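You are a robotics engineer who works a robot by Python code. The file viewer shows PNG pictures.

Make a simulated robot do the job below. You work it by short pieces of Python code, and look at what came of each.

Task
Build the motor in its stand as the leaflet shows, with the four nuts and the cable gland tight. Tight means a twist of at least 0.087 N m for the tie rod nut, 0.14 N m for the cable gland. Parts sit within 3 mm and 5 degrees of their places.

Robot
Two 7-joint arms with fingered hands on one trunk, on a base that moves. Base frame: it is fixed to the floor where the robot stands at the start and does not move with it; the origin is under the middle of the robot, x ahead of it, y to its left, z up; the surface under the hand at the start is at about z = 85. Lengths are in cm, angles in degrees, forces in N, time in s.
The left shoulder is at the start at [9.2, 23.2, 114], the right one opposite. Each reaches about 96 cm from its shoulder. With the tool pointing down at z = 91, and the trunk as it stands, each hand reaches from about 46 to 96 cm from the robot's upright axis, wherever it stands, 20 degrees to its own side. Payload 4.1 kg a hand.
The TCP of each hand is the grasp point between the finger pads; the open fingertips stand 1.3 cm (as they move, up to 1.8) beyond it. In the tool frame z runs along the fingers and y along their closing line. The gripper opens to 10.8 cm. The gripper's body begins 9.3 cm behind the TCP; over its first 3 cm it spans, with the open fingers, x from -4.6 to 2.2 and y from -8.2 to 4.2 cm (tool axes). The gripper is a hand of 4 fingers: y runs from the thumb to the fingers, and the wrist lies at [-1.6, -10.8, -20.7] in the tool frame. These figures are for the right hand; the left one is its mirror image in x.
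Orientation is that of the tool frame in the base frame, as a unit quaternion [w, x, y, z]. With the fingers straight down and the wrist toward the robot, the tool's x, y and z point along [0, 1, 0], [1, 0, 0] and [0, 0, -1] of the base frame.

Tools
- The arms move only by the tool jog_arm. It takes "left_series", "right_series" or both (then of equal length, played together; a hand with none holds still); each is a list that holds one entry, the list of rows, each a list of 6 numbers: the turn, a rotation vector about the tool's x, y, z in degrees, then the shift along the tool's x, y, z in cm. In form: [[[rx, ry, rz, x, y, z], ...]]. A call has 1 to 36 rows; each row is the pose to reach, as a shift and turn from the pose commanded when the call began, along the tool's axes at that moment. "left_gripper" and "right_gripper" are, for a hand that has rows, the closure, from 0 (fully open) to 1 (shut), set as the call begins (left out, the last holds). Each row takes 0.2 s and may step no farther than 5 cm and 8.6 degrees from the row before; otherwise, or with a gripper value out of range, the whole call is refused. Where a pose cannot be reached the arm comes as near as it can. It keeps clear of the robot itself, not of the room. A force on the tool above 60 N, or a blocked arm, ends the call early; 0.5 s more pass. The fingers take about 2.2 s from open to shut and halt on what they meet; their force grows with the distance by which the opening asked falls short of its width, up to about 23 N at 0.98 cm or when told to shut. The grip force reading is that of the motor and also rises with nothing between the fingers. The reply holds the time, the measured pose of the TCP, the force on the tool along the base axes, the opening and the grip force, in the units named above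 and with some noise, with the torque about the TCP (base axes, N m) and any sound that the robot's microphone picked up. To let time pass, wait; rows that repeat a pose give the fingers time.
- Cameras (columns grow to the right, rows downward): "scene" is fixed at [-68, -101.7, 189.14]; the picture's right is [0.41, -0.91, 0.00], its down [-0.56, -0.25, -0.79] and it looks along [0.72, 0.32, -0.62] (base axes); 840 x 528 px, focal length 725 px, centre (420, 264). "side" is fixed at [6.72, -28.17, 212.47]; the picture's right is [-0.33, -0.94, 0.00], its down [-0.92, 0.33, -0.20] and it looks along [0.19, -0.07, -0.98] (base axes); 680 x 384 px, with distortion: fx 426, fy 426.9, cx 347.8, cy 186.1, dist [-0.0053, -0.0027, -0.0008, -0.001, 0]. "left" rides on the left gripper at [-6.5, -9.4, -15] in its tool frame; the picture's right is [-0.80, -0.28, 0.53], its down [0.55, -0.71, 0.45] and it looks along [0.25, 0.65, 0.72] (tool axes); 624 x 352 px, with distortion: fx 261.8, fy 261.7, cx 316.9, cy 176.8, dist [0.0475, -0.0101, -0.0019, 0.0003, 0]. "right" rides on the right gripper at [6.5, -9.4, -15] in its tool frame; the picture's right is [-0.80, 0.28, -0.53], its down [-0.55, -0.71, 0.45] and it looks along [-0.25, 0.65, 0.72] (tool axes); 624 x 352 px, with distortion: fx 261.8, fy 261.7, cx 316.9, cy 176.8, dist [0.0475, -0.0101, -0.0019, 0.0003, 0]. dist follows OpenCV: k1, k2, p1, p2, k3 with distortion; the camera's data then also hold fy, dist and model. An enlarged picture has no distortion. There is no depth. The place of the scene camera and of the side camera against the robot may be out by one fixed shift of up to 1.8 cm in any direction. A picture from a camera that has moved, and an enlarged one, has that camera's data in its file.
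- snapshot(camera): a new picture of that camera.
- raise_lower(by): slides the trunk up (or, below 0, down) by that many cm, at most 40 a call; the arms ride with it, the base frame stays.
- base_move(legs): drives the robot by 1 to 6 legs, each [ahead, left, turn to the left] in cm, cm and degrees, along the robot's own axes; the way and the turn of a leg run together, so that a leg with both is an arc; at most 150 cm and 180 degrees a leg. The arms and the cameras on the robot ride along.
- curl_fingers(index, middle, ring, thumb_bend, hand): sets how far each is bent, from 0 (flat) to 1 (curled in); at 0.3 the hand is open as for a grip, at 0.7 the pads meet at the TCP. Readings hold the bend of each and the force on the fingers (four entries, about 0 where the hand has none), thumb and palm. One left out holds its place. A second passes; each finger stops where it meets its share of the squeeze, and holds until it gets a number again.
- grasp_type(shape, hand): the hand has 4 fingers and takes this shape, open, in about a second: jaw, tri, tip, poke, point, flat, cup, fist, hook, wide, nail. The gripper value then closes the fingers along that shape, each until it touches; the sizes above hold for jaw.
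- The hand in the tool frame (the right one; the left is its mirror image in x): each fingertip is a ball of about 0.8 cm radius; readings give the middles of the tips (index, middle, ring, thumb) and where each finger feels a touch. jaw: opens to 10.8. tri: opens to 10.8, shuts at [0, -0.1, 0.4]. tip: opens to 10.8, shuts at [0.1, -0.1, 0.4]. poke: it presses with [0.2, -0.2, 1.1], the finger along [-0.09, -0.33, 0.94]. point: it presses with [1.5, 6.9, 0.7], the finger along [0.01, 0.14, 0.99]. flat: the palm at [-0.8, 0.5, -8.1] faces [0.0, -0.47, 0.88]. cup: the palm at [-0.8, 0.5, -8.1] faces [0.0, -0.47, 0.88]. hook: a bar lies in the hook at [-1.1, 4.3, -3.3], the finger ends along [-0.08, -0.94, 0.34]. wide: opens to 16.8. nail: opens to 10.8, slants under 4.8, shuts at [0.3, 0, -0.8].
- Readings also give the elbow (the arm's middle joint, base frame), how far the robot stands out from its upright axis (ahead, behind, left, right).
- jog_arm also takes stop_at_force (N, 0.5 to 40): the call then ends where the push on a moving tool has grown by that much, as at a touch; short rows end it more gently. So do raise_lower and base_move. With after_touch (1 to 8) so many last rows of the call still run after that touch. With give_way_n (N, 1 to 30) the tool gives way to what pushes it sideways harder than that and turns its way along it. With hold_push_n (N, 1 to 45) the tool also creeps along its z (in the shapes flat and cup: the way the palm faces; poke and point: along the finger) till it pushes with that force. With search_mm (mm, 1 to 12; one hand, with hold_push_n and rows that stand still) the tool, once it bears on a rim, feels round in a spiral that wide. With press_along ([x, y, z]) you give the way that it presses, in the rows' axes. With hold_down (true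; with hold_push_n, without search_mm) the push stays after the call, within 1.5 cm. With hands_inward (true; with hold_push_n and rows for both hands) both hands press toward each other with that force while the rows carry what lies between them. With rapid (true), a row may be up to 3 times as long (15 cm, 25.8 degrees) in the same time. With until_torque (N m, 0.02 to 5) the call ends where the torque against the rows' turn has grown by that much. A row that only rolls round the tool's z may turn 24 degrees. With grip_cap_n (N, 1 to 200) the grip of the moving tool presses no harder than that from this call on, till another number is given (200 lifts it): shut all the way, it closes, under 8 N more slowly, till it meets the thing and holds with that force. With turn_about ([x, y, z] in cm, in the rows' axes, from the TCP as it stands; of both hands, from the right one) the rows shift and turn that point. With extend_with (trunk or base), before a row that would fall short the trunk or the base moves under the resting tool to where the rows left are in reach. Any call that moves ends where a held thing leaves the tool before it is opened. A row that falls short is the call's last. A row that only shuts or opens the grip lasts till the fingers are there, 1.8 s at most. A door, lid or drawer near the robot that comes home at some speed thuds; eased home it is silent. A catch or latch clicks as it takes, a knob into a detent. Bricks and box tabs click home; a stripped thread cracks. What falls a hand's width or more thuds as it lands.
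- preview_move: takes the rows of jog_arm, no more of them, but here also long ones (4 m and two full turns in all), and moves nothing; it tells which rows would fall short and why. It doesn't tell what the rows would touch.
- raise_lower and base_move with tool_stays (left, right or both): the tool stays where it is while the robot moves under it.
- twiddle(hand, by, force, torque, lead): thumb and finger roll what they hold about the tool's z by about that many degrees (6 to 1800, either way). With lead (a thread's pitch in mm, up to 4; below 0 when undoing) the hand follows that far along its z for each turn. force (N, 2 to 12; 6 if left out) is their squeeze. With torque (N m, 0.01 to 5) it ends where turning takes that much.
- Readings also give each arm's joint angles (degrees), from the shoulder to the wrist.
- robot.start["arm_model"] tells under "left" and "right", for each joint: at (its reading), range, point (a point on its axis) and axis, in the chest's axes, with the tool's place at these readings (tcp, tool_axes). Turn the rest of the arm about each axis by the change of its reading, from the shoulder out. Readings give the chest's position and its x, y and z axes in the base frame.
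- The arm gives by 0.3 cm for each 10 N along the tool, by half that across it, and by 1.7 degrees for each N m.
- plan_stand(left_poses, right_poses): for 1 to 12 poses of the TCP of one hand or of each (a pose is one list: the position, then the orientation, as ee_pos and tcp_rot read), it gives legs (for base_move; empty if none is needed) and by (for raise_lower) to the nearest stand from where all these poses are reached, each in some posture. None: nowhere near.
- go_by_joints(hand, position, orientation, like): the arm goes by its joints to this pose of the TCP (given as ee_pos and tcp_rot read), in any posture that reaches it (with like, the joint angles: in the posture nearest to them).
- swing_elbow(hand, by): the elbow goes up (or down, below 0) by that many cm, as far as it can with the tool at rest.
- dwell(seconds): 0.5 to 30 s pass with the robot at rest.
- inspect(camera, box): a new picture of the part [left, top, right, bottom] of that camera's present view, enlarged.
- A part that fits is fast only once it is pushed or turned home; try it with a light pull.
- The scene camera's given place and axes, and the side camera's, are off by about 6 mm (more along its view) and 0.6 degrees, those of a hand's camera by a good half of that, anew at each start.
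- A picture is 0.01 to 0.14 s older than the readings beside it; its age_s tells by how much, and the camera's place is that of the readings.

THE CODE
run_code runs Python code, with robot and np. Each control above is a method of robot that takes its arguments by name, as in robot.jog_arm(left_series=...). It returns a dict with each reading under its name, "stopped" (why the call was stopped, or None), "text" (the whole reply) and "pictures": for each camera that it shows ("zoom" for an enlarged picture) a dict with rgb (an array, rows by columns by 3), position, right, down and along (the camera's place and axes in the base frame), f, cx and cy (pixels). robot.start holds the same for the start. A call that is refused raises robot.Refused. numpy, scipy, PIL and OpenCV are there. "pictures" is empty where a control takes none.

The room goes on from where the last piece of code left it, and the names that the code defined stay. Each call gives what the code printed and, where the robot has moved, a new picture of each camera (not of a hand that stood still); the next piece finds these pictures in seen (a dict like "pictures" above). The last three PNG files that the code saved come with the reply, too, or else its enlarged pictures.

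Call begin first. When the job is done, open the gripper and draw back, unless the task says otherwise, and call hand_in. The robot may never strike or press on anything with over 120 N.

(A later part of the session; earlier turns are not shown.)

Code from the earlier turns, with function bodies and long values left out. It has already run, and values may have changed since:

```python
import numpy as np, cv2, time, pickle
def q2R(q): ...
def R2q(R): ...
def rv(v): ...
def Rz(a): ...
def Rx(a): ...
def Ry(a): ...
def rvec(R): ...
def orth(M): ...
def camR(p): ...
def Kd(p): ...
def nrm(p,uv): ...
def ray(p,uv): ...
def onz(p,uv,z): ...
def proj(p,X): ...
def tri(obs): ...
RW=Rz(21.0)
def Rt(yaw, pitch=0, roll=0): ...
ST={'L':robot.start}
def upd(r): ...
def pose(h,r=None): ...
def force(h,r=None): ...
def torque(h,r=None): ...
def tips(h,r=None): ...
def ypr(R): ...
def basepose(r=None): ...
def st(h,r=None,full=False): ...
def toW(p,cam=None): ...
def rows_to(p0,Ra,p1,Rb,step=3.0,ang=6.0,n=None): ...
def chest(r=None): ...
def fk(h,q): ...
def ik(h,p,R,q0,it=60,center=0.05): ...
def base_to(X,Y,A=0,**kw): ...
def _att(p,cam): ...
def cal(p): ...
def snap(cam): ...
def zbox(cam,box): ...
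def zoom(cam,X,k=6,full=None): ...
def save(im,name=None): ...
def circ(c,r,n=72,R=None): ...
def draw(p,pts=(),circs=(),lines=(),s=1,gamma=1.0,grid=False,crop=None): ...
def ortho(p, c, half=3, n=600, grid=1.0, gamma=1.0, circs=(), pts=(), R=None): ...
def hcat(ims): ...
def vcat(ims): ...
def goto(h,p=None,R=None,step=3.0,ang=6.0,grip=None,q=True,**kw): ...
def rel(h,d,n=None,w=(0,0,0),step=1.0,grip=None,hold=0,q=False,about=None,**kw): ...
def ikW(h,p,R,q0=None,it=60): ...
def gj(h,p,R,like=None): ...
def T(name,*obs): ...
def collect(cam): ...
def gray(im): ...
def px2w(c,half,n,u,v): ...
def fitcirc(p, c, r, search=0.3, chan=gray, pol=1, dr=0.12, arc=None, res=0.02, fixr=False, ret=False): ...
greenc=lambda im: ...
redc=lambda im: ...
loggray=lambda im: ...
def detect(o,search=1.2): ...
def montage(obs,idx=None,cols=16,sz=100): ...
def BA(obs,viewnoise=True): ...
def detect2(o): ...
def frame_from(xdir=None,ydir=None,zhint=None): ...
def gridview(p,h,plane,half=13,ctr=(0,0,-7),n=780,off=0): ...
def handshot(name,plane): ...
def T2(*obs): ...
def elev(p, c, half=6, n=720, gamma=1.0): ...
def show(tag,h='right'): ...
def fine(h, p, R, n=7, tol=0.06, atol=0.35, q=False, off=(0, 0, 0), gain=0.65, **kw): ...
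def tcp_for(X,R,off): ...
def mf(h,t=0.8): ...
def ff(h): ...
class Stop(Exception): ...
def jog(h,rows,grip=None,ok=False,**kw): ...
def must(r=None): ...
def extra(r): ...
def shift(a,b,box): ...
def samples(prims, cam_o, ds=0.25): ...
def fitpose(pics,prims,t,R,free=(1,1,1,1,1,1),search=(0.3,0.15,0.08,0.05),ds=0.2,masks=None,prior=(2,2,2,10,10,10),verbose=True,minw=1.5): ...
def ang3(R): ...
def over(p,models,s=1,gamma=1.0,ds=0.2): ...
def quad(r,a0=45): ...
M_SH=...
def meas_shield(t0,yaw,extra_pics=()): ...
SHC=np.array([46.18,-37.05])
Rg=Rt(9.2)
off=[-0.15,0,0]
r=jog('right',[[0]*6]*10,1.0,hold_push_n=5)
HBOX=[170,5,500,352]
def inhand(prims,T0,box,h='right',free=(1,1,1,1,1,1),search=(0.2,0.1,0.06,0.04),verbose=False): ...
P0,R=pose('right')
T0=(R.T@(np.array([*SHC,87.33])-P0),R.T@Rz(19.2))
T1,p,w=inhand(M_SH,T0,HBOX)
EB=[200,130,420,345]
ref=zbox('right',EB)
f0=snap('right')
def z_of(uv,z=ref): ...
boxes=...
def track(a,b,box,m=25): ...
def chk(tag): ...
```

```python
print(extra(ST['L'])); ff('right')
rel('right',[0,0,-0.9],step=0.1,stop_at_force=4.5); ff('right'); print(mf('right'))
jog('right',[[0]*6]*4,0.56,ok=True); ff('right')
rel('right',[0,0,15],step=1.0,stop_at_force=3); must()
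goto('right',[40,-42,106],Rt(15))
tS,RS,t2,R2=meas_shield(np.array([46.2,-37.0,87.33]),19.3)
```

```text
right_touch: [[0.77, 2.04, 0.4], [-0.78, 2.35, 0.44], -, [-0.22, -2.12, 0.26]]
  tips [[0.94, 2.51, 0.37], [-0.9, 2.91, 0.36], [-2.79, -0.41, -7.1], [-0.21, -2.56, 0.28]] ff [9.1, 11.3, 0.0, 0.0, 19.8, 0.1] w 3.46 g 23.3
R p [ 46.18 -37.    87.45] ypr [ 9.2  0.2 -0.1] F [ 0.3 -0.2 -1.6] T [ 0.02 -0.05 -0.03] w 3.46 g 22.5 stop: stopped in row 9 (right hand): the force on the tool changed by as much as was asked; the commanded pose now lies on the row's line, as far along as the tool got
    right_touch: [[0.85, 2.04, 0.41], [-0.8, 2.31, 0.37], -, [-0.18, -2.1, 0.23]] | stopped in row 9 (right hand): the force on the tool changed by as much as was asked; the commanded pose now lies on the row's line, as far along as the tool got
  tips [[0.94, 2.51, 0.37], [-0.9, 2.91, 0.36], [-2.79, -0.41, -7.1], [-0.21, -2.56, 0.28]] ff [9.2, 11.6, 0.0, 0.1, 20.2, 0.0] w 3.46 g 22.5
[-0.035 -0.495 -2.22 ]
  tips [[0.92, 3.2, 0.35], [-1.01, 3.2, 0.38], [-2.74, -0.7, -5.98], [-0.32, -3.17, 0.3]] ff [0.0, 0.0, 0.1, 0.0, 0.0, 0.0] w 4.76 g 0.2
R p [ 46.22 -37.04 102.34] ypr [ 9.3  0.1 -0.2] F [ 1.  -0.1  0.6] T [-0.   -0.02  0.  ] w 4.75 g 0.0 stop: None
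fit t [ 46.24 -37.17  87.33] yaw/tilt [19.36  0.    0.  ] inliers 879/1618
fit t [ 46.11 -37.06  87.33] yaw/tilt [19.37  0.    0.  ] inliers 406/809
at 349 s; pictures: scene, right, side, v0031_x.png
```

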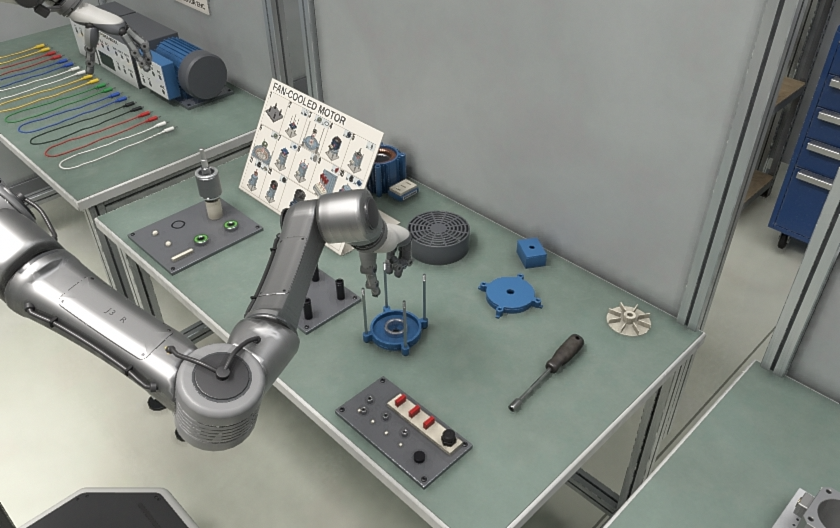

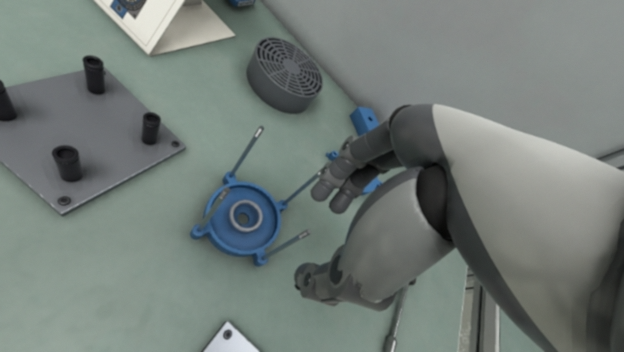

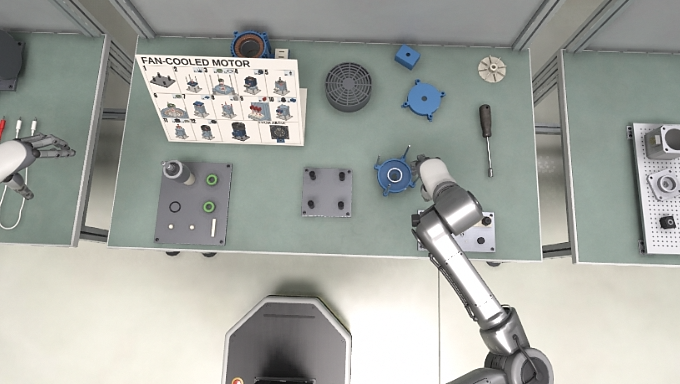

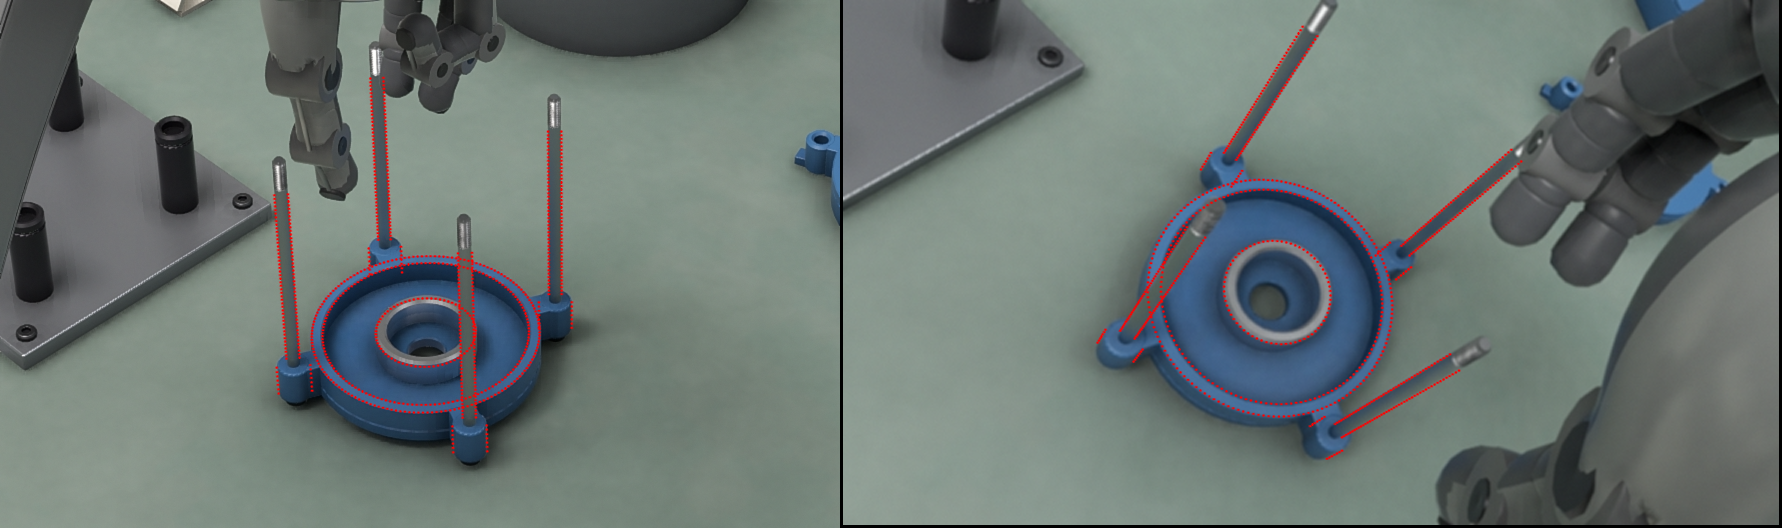

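```python
SHC=np.array([46.2,-37.12,87.33]); SHY=19.36
rods=[SHC+Rz(SHY)@q for q in quad(6.2)]; print(np.array(rods))
rod=rods[2]; Rg=Rt(45)
jog('right',[[0]*6]*2,0.75)
goto('right',tcp_for([rod[0],rod[1],103],Rg,[0,0,0]),Rg); fine('right',[rod[0],rod[1],101.5],Rg,tol=0.08)
must(rel('right',[0,0,-3.2],step=0.5,stop_at_force=2.5)); fine('right',[rod[0],rod[1],98.4],Rg,tol=0.08)
r=jog('right',[[0]*6]*8,1.0,grip_cap_n=12); st('right'); ff('right'); print(extra(r)); print(mf('right'))
pa=zoom('right',[rod[0],rod[1],98.4],4)
z0=pose('right')[0][2]
for i in range(5):
    r=rel('right',[0,0,-0.12],n=1,hold=2,ok=True,q=True); print(round(pose('right')[0][2]-z0,2),RW@np.array(r['right_mean force']),r['right_finger forces'],r['right_gripper_width'],extra(r))
    if r['stopped']: break
ff('right')
save(hcat([draw(pa),draw(zoom('right',[rod[0],rod[1],98.4],4)),draw(zoom('scene',[rod[0],rod[1],97],6))]))
```

```text
[[ 48.883 -31.531  87.33 ]
 [ 40.611 -34.437  87.33 ]
 [ 43.517 -42.709  87.33 ]
 [ 51.789 -39.803  87.33 ]]
fine 3 err [0.05 0.02 0.02] R p [ 43.56 -42.69 101.52] ypr [45.1  0.  -0.3] F [0.4 0.8 0.7] T [-0.01 -0.03  0.  ] w 2.87 g 0.1 stop: None
R p [ 43.52 -42.72  98.14] ypr [45.1 -0.  -0.2] F [-1.4 -0.1 -1.3] T [0.03 0.01 0.02] w 2.87 g 0.0 stop: None
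fine 7 err [-0.02 -0.03 -0.16] R p [ 43.5  -42.74  98.24] ypr [45.1  0.  -0.3] F [ 0.2 -0.7 -0.5] T [0.01 0.   0.03] w 2.87 g 0.1 stop: None
R p [ 43.52 -42.78  98.22] ypr [45.1  0.  -0.3] F [-1.3 -2.7 -0.4] T [-0.02 -0.02  0.  ] w 0.01 g 5.3 stop: None
  tips [[0.88, 0.01, 0.3], [-0.86, 0.33, 0.5], [-2.66, -0.58, -6.92], [0.15, -0.88, 0.22]] ff [0.4, 3.7, 0.0, 0.1, 4.8, 0.0] w 0.01 g 5.3
right_touch: [[0.12, 0.14, 0.19], [-0.36, 0.08, 0.51], -, [-0.1, -0.18, 0.26]]
[-0.984 -1.567  0.09 ]
0.1 [-1.109 -1.604  0.95 ] [0.1, 2.2, 0.1, 0.0, 5.5, 0.1] 0.01 right_touch: [-, [-0.44, 0.23, 0.1], -, [0.13, -0.13, 0.34]]
0.12 [-1.423 -3.353  1.61 ] [0.4, 6.1, 0.0, 0.1, 0.0, 0.1] 0.01 right_touch: [[0.35, 0.52, -0.96], [-0.33, 0.31, -0.18], -, -]
-0.19 [-1.377 -4.813  3.43 ] [0.3, 6.9, 0.0, 0.0, 0.1, 0.0] 0.01 right_touch: [-, [-0.32, 0.34, -0.23], -, -]
-0.16 [-1.182 -5.767  4.32 ] [0.3, 6.8, 0.0, 0.0, 0.1, 0.0] 0.01 right_touch: [-, [-0.28, 0.23, -0.21], -, -]
-0.41 [-1.382 -3.572  2.1  ] [0.1, 3.3, 0.0, 0.1, 0.0, 0.0] 0.01 right_touch: [-, [-0.34, 0.5, -0.42], -, -]
  tips [[0.94, 0.1, 0.36], [-1.02, -0.44, 0.16], [-2.72, -0.52, -7.1], [0.24, -0.42, 0.18]] ff [0.1, 3.3, 0.0, 0.1, 0.0, 0.0] w 0.01 g 12.1
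at 369 s; pictures: scene, right, side
```

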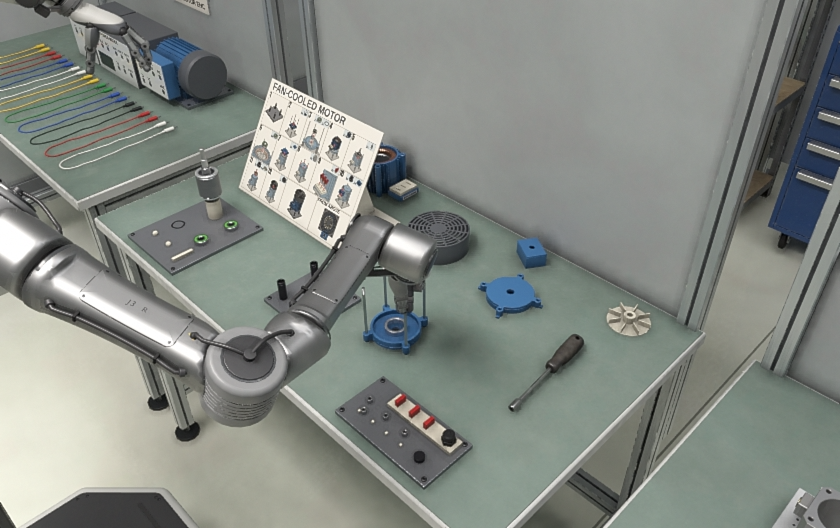

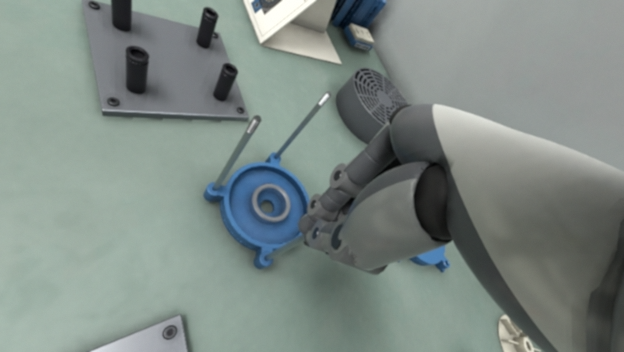

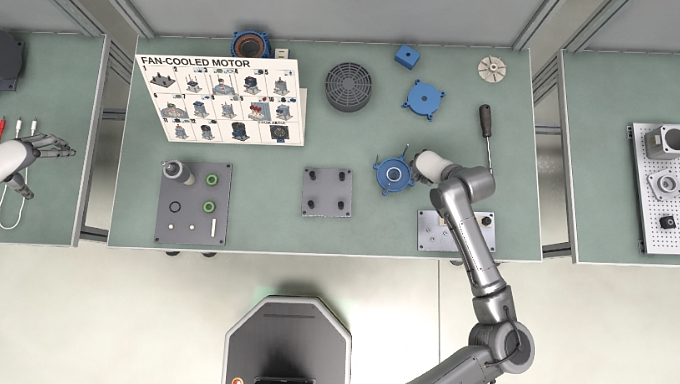

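```python
jog('right',[[0]*6]*4,0.7,ok=True,grip_cap_n=200); rel('right',[0,0,6],step=1.0,ok=True)
r=upd(robot.grasp_type(shape='wide',hand='right'))
goto('right',[40,-42,106],Rt(19))
tS,RS,t2,R2=meas_shield(SHC,19.3)
for g in (0.1,0.15,0.2,0.25,0.3,0.35,0.4,0.45):
    r=jog('right',[[0]*6]*2,g); print(g,r['right_gripper_width'],r['right_fingertips'])
```

```text
R p [ 43.64 -42.58 103.69] ypr [45.1  0.1 -0.1] F [-0.5 -0.7 -0.1] T [-0.01  0.03 -0.02] w 3.29 g 0.0 stop: None
fit t [ 46.48 -36.87  87.33] yaw/tilt [20.28  0.    0.  ] inliers 883/1618
fit t [ 46.39 -36.85  87.33] yaw/tilt [20.15  0.    0.  ] inliers 379/809
0.1 14.98 [[0.87, 8.33, -1.18], [-1.01, 8.22, -1.14], [-2.86, 8.45, -1.42], [-1.03, -8.29, -1.12]]
0.15 14.22 [[0.92, 7.95, -0.75], [-1.0, 7.91, -0.73], [-2.74, 7.96, -1.18], [-1.0, -7.94, -0.64]]
0.2 13.36 [[0.87, 7.49, -0.52], [-1.04, 7.52, -0.39], [-2.84, 7.48, -0.79], [-1.02, -7.4, -0.43]]
0.25 12.61 [[0.87, 7.02, -0.12], [-1.06, 7.06, -0.08], [-2.73, 7.0, -0.5], [-0.79, -6.87, -0.3]]
0.3 11.99 [[0.86, 6.59, 0.14], [-0.99, 6.66, 0.05], [-2.7, 6.67, -0.27], [-0.81, -6.55, -0.07]]
0.35 10.95 [[0.88, 6.3, 0.29], [-0.98, 6.22, 0.4], [-2.65, 6.31, 0.04], [-0.67, -6.23, 0.21]]
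0.4 9.83 [[0.88, 5.81, 0.41], [-1.02, 5.77, 0.38], [-2.7, 5.92, 0.02], [-0.67, -5.76, 0.28]]
0.45 9.33 [[0.92, 5.32, 0.53], [-1.02, 5.36, 0.36], [-2.71, 5.45, 0.02], [-0.57, -5.13, 0.29]]
at 384 s; pictures: scene, right, side, v0033_x.png
```

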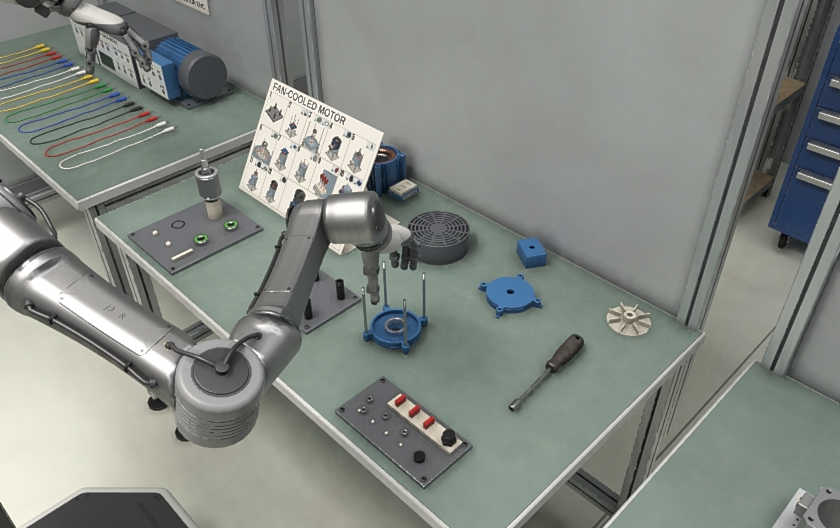

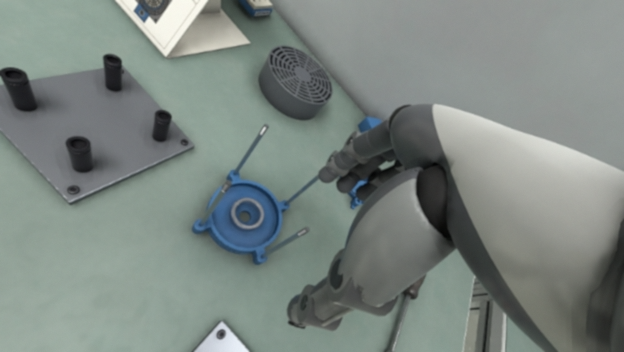

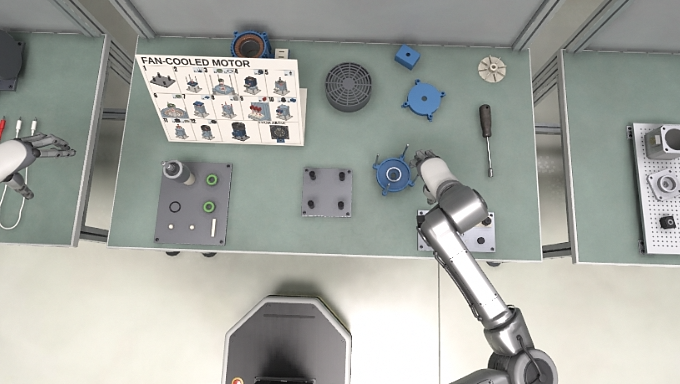

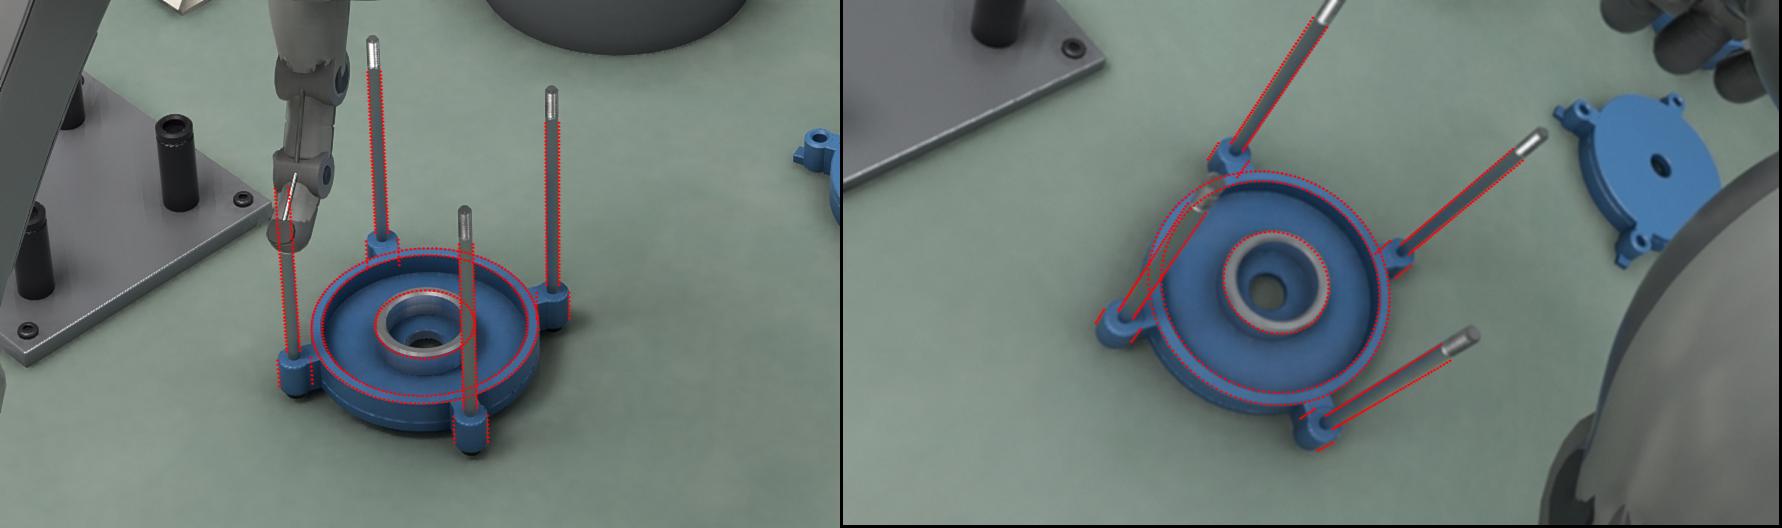

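```python
SHC=np.array([46.45,-36.86]); SHY=20.25; Rg=Rt(SHY); off=[-1.05,1.2,0]
goto('right',tcp_for([*SHC,104],Rg,off),Rg,grip=0.18); fine('right',[*SHC,102],Rg,off=off,tol=0.1)
must(rel('right',[0,0,-8],stop_at_force=2.5))
fine('right',[*SHC,94],Rg,off=off,tol=0.1)
must(rel('right',[0,0,-5],step=0.5,stop_at_force=2.5))
must(rel('right',[0,0,-2.2],step=0.3,stop_at_force=2.5))
fine('right',[*SHC,86.8],Rg,off=off,tol=0.1); ff('right'); print(mf('right'))
pre=snap('right')
r=jog('right',[[0]*6]*10,1.0); st('right'); ff('right'); print(extra(r)); print(mf('right')); ff('right'); print(extra(ST['L']))
post=snap('right')
save(hcat([draw(zoom('scene',[*SHC,92],5)),cv2.resize(cv2.addWeighted(pre['rgb'],.5,post['rgb'],.5,0),None,fx=1.5,fy=1.5)]))
```

```text
fine 4 err [ 0.02 -0.1  -0.01] R p [ 44.98 -36.39 101.98] ypr [20.3  0.1 -0.2] F [-0.1  0.6  0.4] T [-0.05 -0.01 -0.01] w 13.79 g 0.1 stop: None
R p [ 44.79 -36.37  94.22] ypr [20.3  0.1 -0.2] F [0.3 0.3 0.3] T [-0.    0.01  0.01] w 13.79 g 0.0 stop: None
fine 2 err [ 0.07 -0.04  0.03] R p [ 45.03 -36.33  94.02] ypr [20.3  0.1 -0.2] F [0.1 0.  0.3] T [-0.03  0.02  0.04] w 13.79 g 0.1 stop: None
R p [ 45.01 -36.34  88.84] ypr [20.2 -0.1 -0.2] F [ 0.3  0.3 -0.2] T [0.01 0.   0.02] w 13.79 g 0.0 stop: None
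R p [ 44.91 -36.36  86.64] ypr [20.4  0.  -0.2] F [ 1.1 -0.   0.2] T [0.01 0.01 0.  ] w 13.79 g 0.1 stop: None
fine 1 err [-0.   -0.07  0.05] R p [ 44.96 -36.36  86.84] ypr [20.4  0.1 -0.2] F [-0.5  0.5  1. ] T [ 0.   -0.01 -0.02] w 13.79 g 0.1 stop: None
  tips [[0.92, 7.64, -0.66], [-1.01, 7.72, -0.46], [-2.68, 7.75, -0.85], [-0.84, -7.63, -0.51]] ff [0.1, 0.1, 0.1, 0.1, 0.0, 0.0] w 13.79 g 0.1
[-0.083  0.161  0.15 ]
R p [ 44.87 -36.36  86.85] ypr [20.4  0.1 -0.2] F [ 0.1  0.8 -0.1] T [0.01 0.01 0.01] w 11.82 g 0.0 stop: None
  tips [[0.88, 6.95, 0.02], [-1.03, 7.21, -0.22], [-2.67, 7.05, -0.47], [-0.67, -5.91, 0.22]] ff [0.7, 0.1, 0.2, 0.0, 0.0, 0.0] w 11.82 g 0.0
right_touch: [[0.72, 6.22, -0.39], -, -, -]
[ 0.946  0.856 -0.07 ]
  tips [[0.96, 6.78, -0.03], [-1.03, 7.21, -0.22], [-2.68, 6.88, -0.38], [-0.74, -5.7, 0.29]] ff [2.3, 0.5, 0.3, 0.1, 0.1, 0.1] w 11.85 g 22.8
right_touch: [[0.82, 6.14, -0.39], [-1.08, 6.56, -0.21], -, -]
at 406 s; pictures: scene, right, side, v0034_x.png
```

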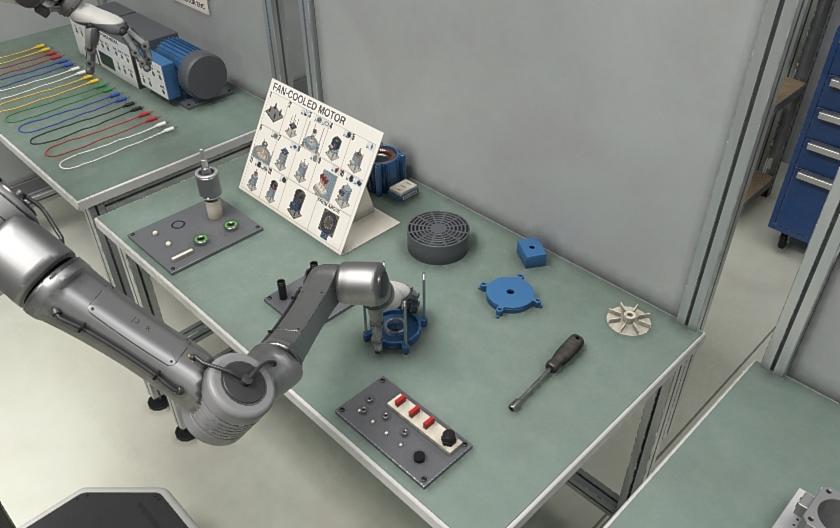

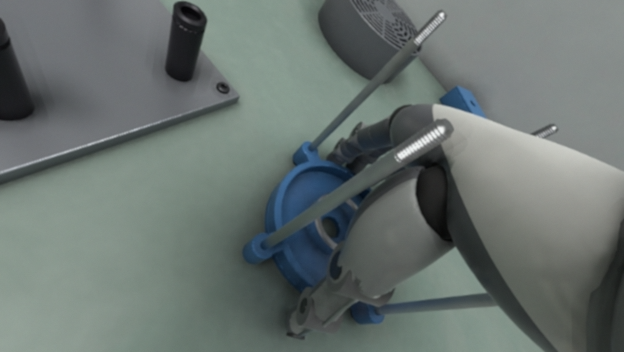

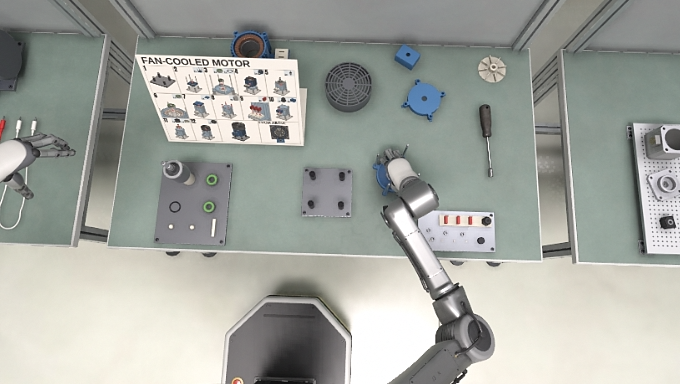

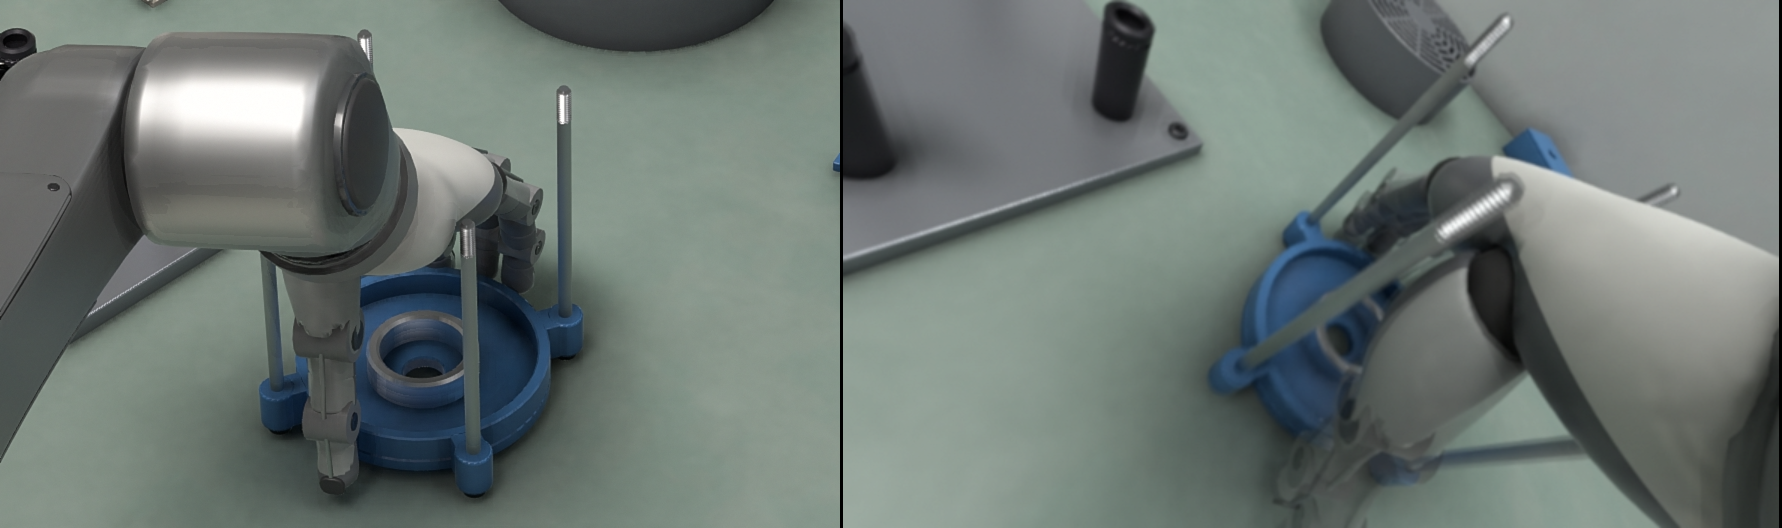

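```python
print(ST['L']['right_bend'])
def curl(h,**kw):
    r=upd(robot.curl_fingers(hand=h,**kw)); st(h); ff(h); print('   bend',r[h+'_bend'],extra(r)); return r
curl('right',thumb_bend=0.55)
print(mf('right')); ff('right'); print(extra(ST['L']))
post=snap('right')
save(hcat([draw(zoom('scene',[*SHC,92],5)),cv2.resize(cv2.addWeighted(pre['rgb'],.5,post['rgb'],.5,0),None,fx=1.5,fy=1.5)]))
```

```text
[0.28, 0.25, 0.26, 0.24]
R p [ 44.83 -36.36  86.87] ypr [20.4  0.1 -0.2] F [-1.2  1.8  1.5] T [ 0.03 -0.08  0.08] w 9.69 g 5.0 stop: None
  tips [[0.82, 5.89, 0.29], [-1.0, 6.34, -0.05], [-2.66, 6.43, -0.22], [-0.66, -5.19, 0.18]] ff [3.5, 1.3, 0.1, 0.0, 4.3, 0.0] w 9.69 g 5.0
   bend [0.33, 0.29, 0.29, 0.37] right_touch: [[0.75, 5.29, 0.0], [-1.08, 5.69, -0.1], -, [-0.71, -4.68, 0.28]]
[-0.651  1.11   0.93 ]
  tips [[0.82, 5.89, 0.29], [-1.0, 6.34, -0.05], [-2.66, 6.43, -0.22], [-0.66, -5.19, 0.18]] ff [3.3, 1.0, 0.0, 0.0, 4.4, 0.1] w 9.69 g 4.3
right_touch: [[0.66, 5.33, 0.08], [-1.09, 5.66, -0.05], -, [-0.76, -4.56, 0.26]]
at 408 s; pictures: scene, right, side, v0035_x.png
```

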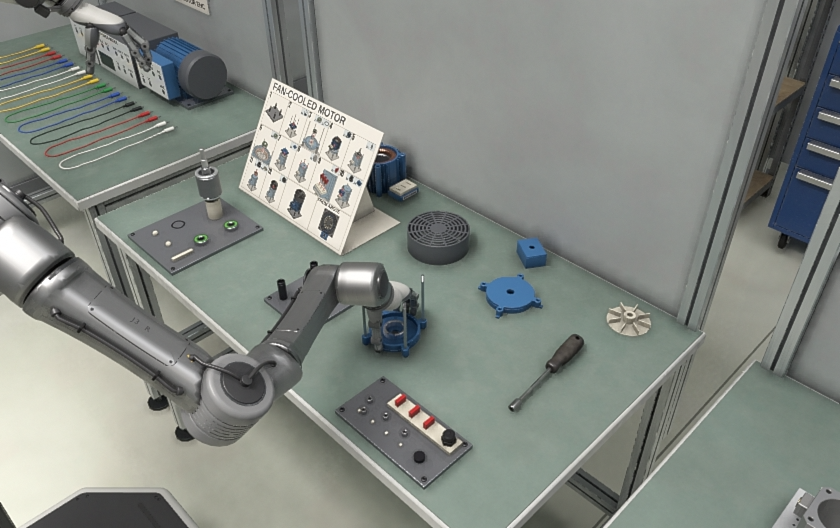

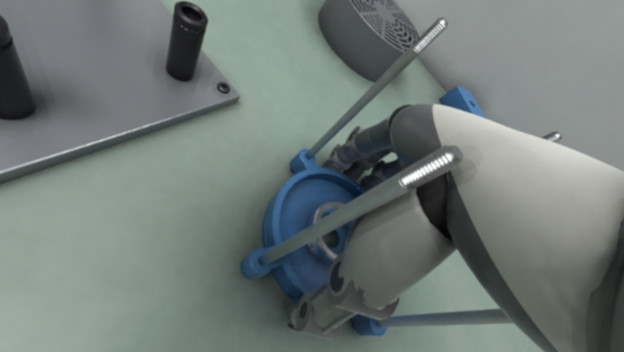

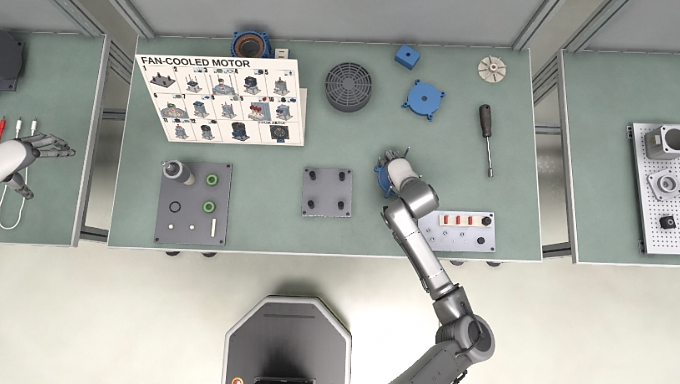

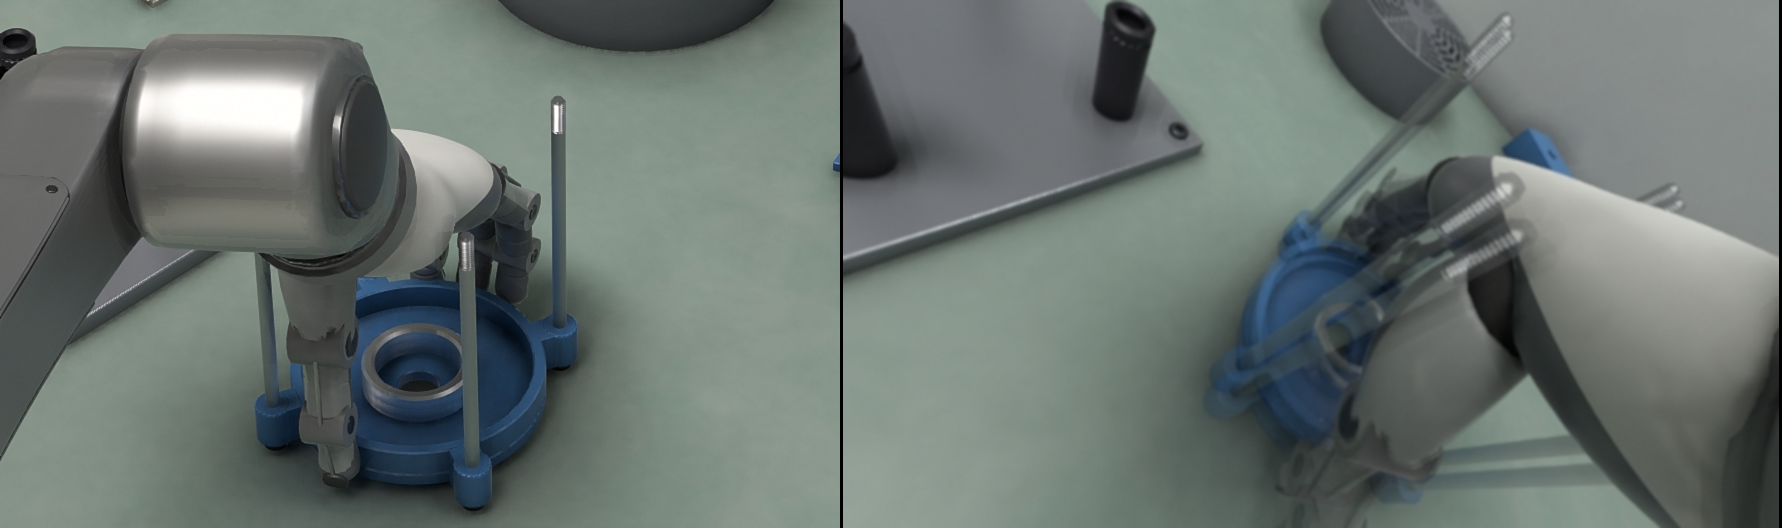

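```python
curl('right',index=0.6,middle=0.6,ring=0.6,thumb_bend=0.7)
print(mf('right',1.5)); ff('right'); print(extra(ST['L']))
z0=pose('right')[0][2]
for i in range(5):
    r=rel('right',[0,0,-0.12],n=1,hold=2,ok=True,q=True); print(round(pose('right')[0][2]-z0,2),RW@np.array(r['right_mean force']),r['right_finger forces'],r['right_gripper_width'],extra(r))
    if r['stopped']: break
ff('right')
```

```text
R p [ 45.12 -36.36  86.92] ypr [20.5  0.3 -0.3] F [2.5 1.6 0.9] T [ 0.01 -0.12  0.06] w 9.55 g 13.0 stop: None
  tips [[0.89, 5.41, 0.41], [-1.04, 6.07, 0.16], [-3.02, 5.58, 0.04], [-0.62, -5.45, 0.19]] ff [4.1, 1.5, 7.7, 0.0, 11.9, 0.0] w 9.55 g 13.0
   bend [0.36, 0.32, 0.35, 0.37] right_touch: [[0.74, 4.86, 0.25], [-1.04, 5.39, 0.15], [-2.92, 5.05, -0.04], [-0.7, -4.97, 0.17]]
[0.806 1.445 1.23 ]
  tips [[0.92, 5.51, 0.37], [-1.09, 6.17, 0.07], [-3.16, 5.51, -0.1], [-0.64, -5.34, 0.27]] ff [4.5, 2.0, 8.2, 0.1, 15.0, 0.0] w 9.51 g 15.0
right_touch: [[0.7, 4.97, 0.2], [-1.01, 5.39, 0.08], [-2.89, 5.26, -0.1], [-0.68, -4.75, -0.01]]
-0.02 [1.26  0.345 3.21 ] [4.3, 1.9, 8.3, 0.1, 14.8, 0.1] 9.5 right_touch: [[0.67, 4.98, 0.22], [-0.97, 5.39, 0.07], [-2.91, 5.17, -0.08], [-0.74, -4.79, 0.07]]
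-0.04 [ 0.731 -0.48   5.5  ] [4.2, 1.9, 8.2, 0.1, 14.8, 0.0] 9.5 right_touch: [[0.74, 4.96, 0.19], [-0.99, 5.43, 0.06], [-2.91, 5.18, -0.13], [-0.67, -4.78, -0.02]]
-0.07 [-1.272  0.272  7.31 ] [4.1, 1.7, 8.0, 0.0, 16.1, 0.0] 9.5 right_touch: [[0.71, 4.93, 0.23], [-1.02, 5.34, 0.13], [-2.93, 5.18, -0.08], [-0.63, -4.89, -0.02]]
-0.11 [-0.145 -0.152  8.98 ] [4.1, 1.6, 7.8, 0.0, 16.3, 0.0] 9.5 right_touch: [[0.75, 4.98, 0.17], [-0.96, 5.44, 0.07], [-2.86, 5.17, -0.13], [-0.71, -4.86, 0.01]]
-0.16 [-1.236 -0.324 10.4  ] [4.1, 1.8, 8.2, 0.0, 15.6, 0.1] 9.49 right_touch: [[0.63, 5.01, 0.37], [-0.94, 5.35, 0.18], [-2.98, 5.24, -0.14], [-0.75, -4.79, 0.03]]
  tips [[0.92, 5.51, 0.37], [-0.92, 5.98, 0.15], [-3.16, 5.51, -0.1], [-0.64, -5.34, 0.27]] ff [4.1, 1.8, 8.2, 0.0, 15.6, 0.1] w 9.49 g 15.1
at 414 s; pictures: scene, side
```

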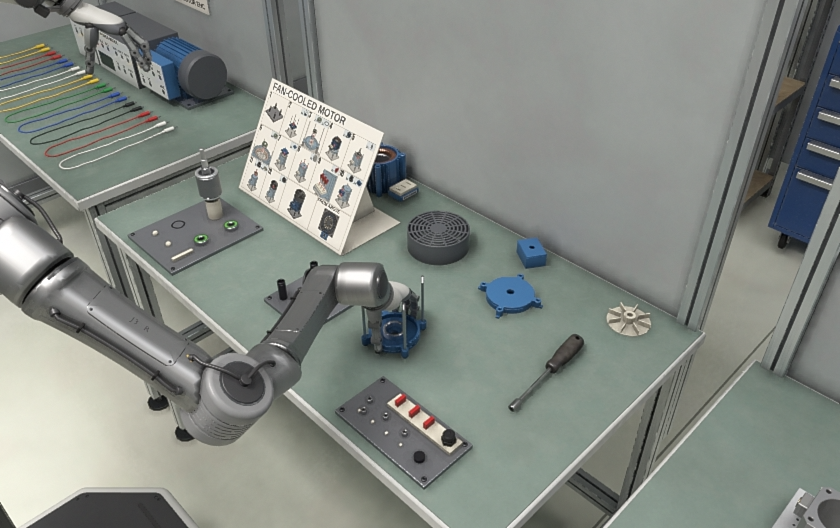

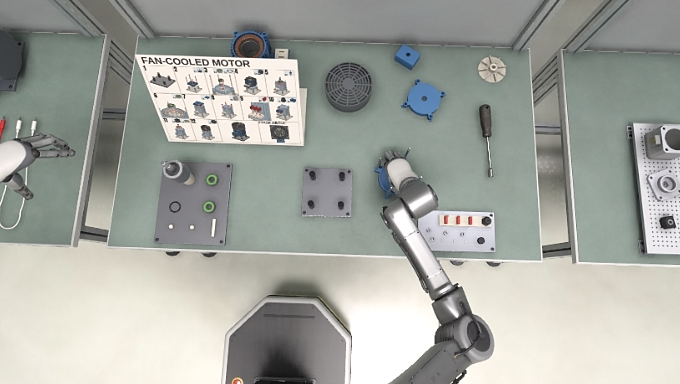

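```python
for i in range(3):
    r=rel('right',[0,0,-0.12],n=1,hold=2,ok=True,q=True); print(round(pose('right')[0][2]-z0,2),RW@np.array(r['right_mean force']),r['right_finger forces'],r['right_gripper_width'],extra(r))
    if r['stopped']: break
ff('right')
ref=zbox('right',EB); f0=snap('right')
boxes=[[int(c[0]-22),int(c[1]-22),int(c[0]+22),int(c[1]+22)] for c in [z_of(u,ref) for u in [(254,264),(303,161),(370,324),(410,180)]]]
chk('0')
for i in range(4): rel('right',[0,0,0.3],n=2,hold=1,q=True); chk('up')
save(draw(ref,pts=[((b[0]+b[2])/2,(b[1]+b[3])/2) for b in boxes]))
```

```text
-0.21 [-3.329 -0.314 11.24 ] [3.9, 1.7, 8.1, 0.1, 16.6, 0.0] 9.49 right_touch: [[0.79, 4.98, 0.35], [-0.98, 5.43, 0.09], [-2.84, 5.24, -0.06], [-0.67, -4.84, -0.01]]
-0.29 [-3.606  0.437 11.85 ] [4.0, 1.8, 8.1, 0.0, 16.9, 0.1] 9.49 right_touch: [[0.66, 4.97, 0.34], [-1.02, 5.39, 0.14], [-3.01, 5.19, -0.13], [-0.7, -4.83, -0.18]]
-0.36 [-5.069  0.229 12.09 ] [4.1, 1.7, 8.1, 0.1, 17.2, 0.0] 9.49 right_touch: [[0.71, 5.01, 0.4], [-0.96, 5.4, 0.12], [-3.0, 5.21, -0.09], [-0.65, -4.89, -0.13]]
  tips [[1.05, 5.5, 0.34], [-0.92, 5.98, 0.15], [-3.16, 5.51, -0.1], [-0.64, -5.34, 0.27]] ff [4.1, 1.7, 8.1, 0.1, 17.2, 0.0] w 9.49 g 15.4
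0 t 415.8 z 86.55 [[0.0, 0.0], [0.0, 0.0], [0.0, 0.0], [0.0, 0.0]] F [-5.1  0.8 11.5] [4.1, 1.7, 8.1, 0.1, 17.2, 0.0] 9.49 15.4
up t 416.5 z 86.56 [[0.5, -0.25], [0.5, 0.0], [0.25, 0.0], [0.25, 0.25]] F [-1.9 -1.1  7.6] [4.2, 1.9, 8.7, 0.0, 16.0, 0.0] 9.5 15.5
up t 417.2 z 86.52 [[0.0, 0.0], [0.0, 0.25], [-0.25, -0.25], [-4.25, 1.0]] F [ 0.9 -0.1  2.1] [4.6, 2.1, 9.2, 0.0, 14.5, 0.0] 9.5 15.3
up t 418.5 z 86.96 [[-0.25, -0.25], [0.25, 0.5], [-1.75, -0.5], [-1.0, 5.0]] F [-0.3  0.2  0. ] [4.6, 1.9, 8.9, 0.0, 14.9, 0.0] 9.5 14.9
up t 419.2 z 87.15 [[-0.25, -0.25], [0.25, 0.5], [-2.25, -0.75], [-0.75, 5.25]] F [ 0.8  0.6 -4.9] [4.6, 1.8, 9.0, 0.0, 14.9, 0.0] 9.5 15.2
at 419 s; pictures: scene, right, side, v0036_x.png
```

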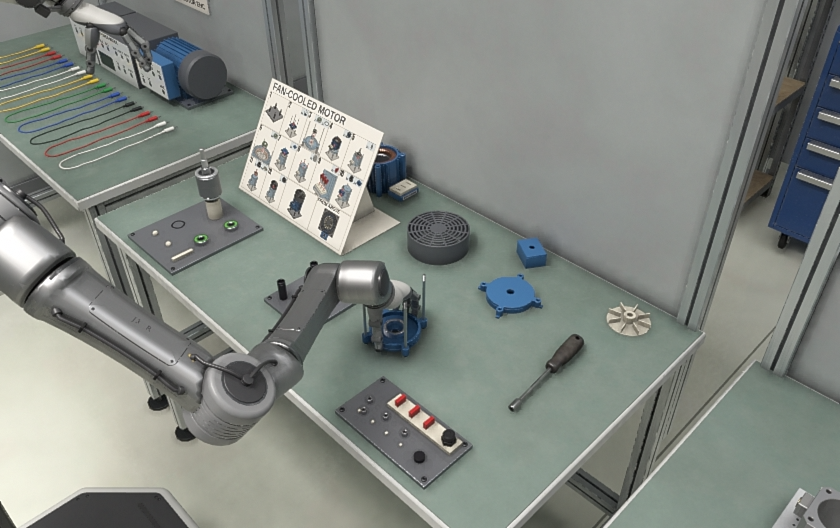

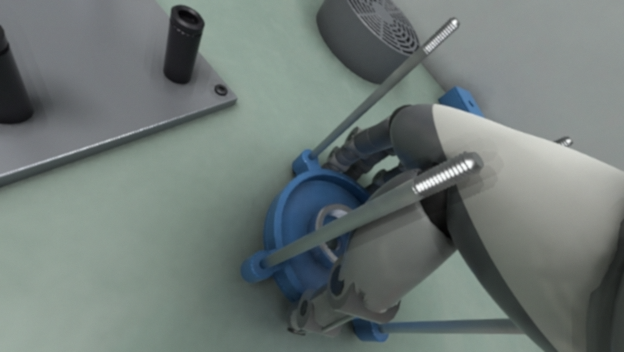

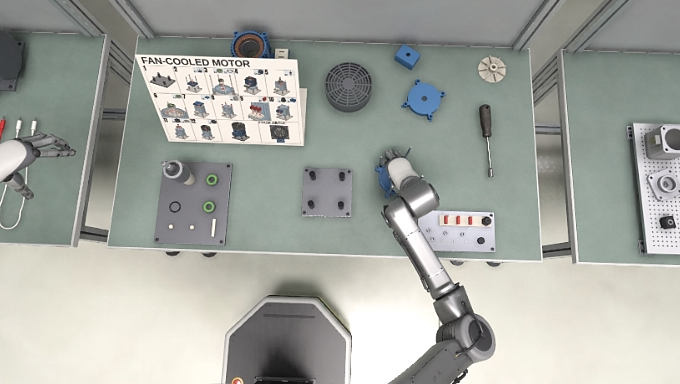

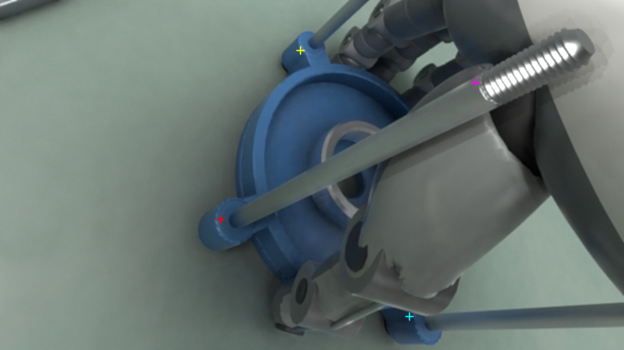

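```python
rel('right',[0,0,0.2],n=1,hold=1,q=True); chk('up')
mf('right',5); chk('wait')
rel('right',[3,0,0],step=1.0,q=True); chk('x 1')
rel('right',[-3,0,0],step=1.0,q=True); chk('x 1 back')
rel('right',[0,0,0.6],n=1,q=True); chk('up fast')
rel('right',[0,0,-0.6],n=1,q=True); chk('down fast')
mf('right',5); chk('wait'); print(extra(ST['L']))
```

```text
up t 420.8 z 87.46 [[-0.25, -0.25], [0.25, 0.5], [-2.25, -0.75], [-0.75, 5.25]] F [ 0.8 -0.4 -4.2] [4.6, 1.9, 9.0, 0.0, 15.0, 0.1] 9.5 15.0
wait t 425.8 z 87.42 [[-0.25, -0.25], [0.25, 0.5], [-2.25, -0.75], [-0.75, 5.25]] F [-0.6  0.3 -5.2] [4.6, 1.9, 9.0, 0.0, 15.0, 0.0] 9.5 15.0
x 1 t 426.6 z 87.15 [[-0.25, -0.25], [0.25, 0.5], [-2.25, -0.75], [-0.75, 5.25]] F [ 1.   0.7 -4.2] [4.6, 1.9, 8.8, 0.0, 14.9, 0.0] 9.5 15.3
x 1 back t 427.8 z 87.33 [[-0.25, -0.25], [0.25, 0.5], [-2.25, -0.75], [-0.75, 5.5]] F [-0.2  0.  -5.5] [4.6, 1.8, 8.9, 0.1, 14.8, 0.0] 9.5 15.0
up fast t 428.3 z 87.88 [[-0.25, -0.25], [0.25, 0.5], [-1.75, -0.5], [-0.75, 5.5]] F [-0.1  0.1 -4.6] [4.5, 2.0, 8.9, 0.1, 14.8, 0.0] 9.5 15.3
down fast t 428.8 z 87.29 [[-0.25, -0.25], [0.25, 0.5], [-2.25, -0.75], [-0.5, 5.5]] F [ 0.5 -0.8 -4.6] [4.5, 1.9, 8.8, 0.0, 14.8, 0.0] 9.5 15.0
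wait t 433.8 z 87.33 [[-0.25, -0.25], [0.25, 0.5], [-2.25, -0.75], [-0.5, 5.75]] F [ 0.2 -0.6 -4.3] [4.6, 1.9, 8.8, 0.0, 14.8, 0.0] 9.5 14.6
right_touch: [[0.76, 5.0, 0.42], [-1.02, 5.36, 0.04], [-2.99, 5.25, -0.12], [-0.7, -4.78, -0.19]]
at 434 s; pictures: scene, side, 696_zoom.png, 698_zoom.png, 700_zoom.png
```

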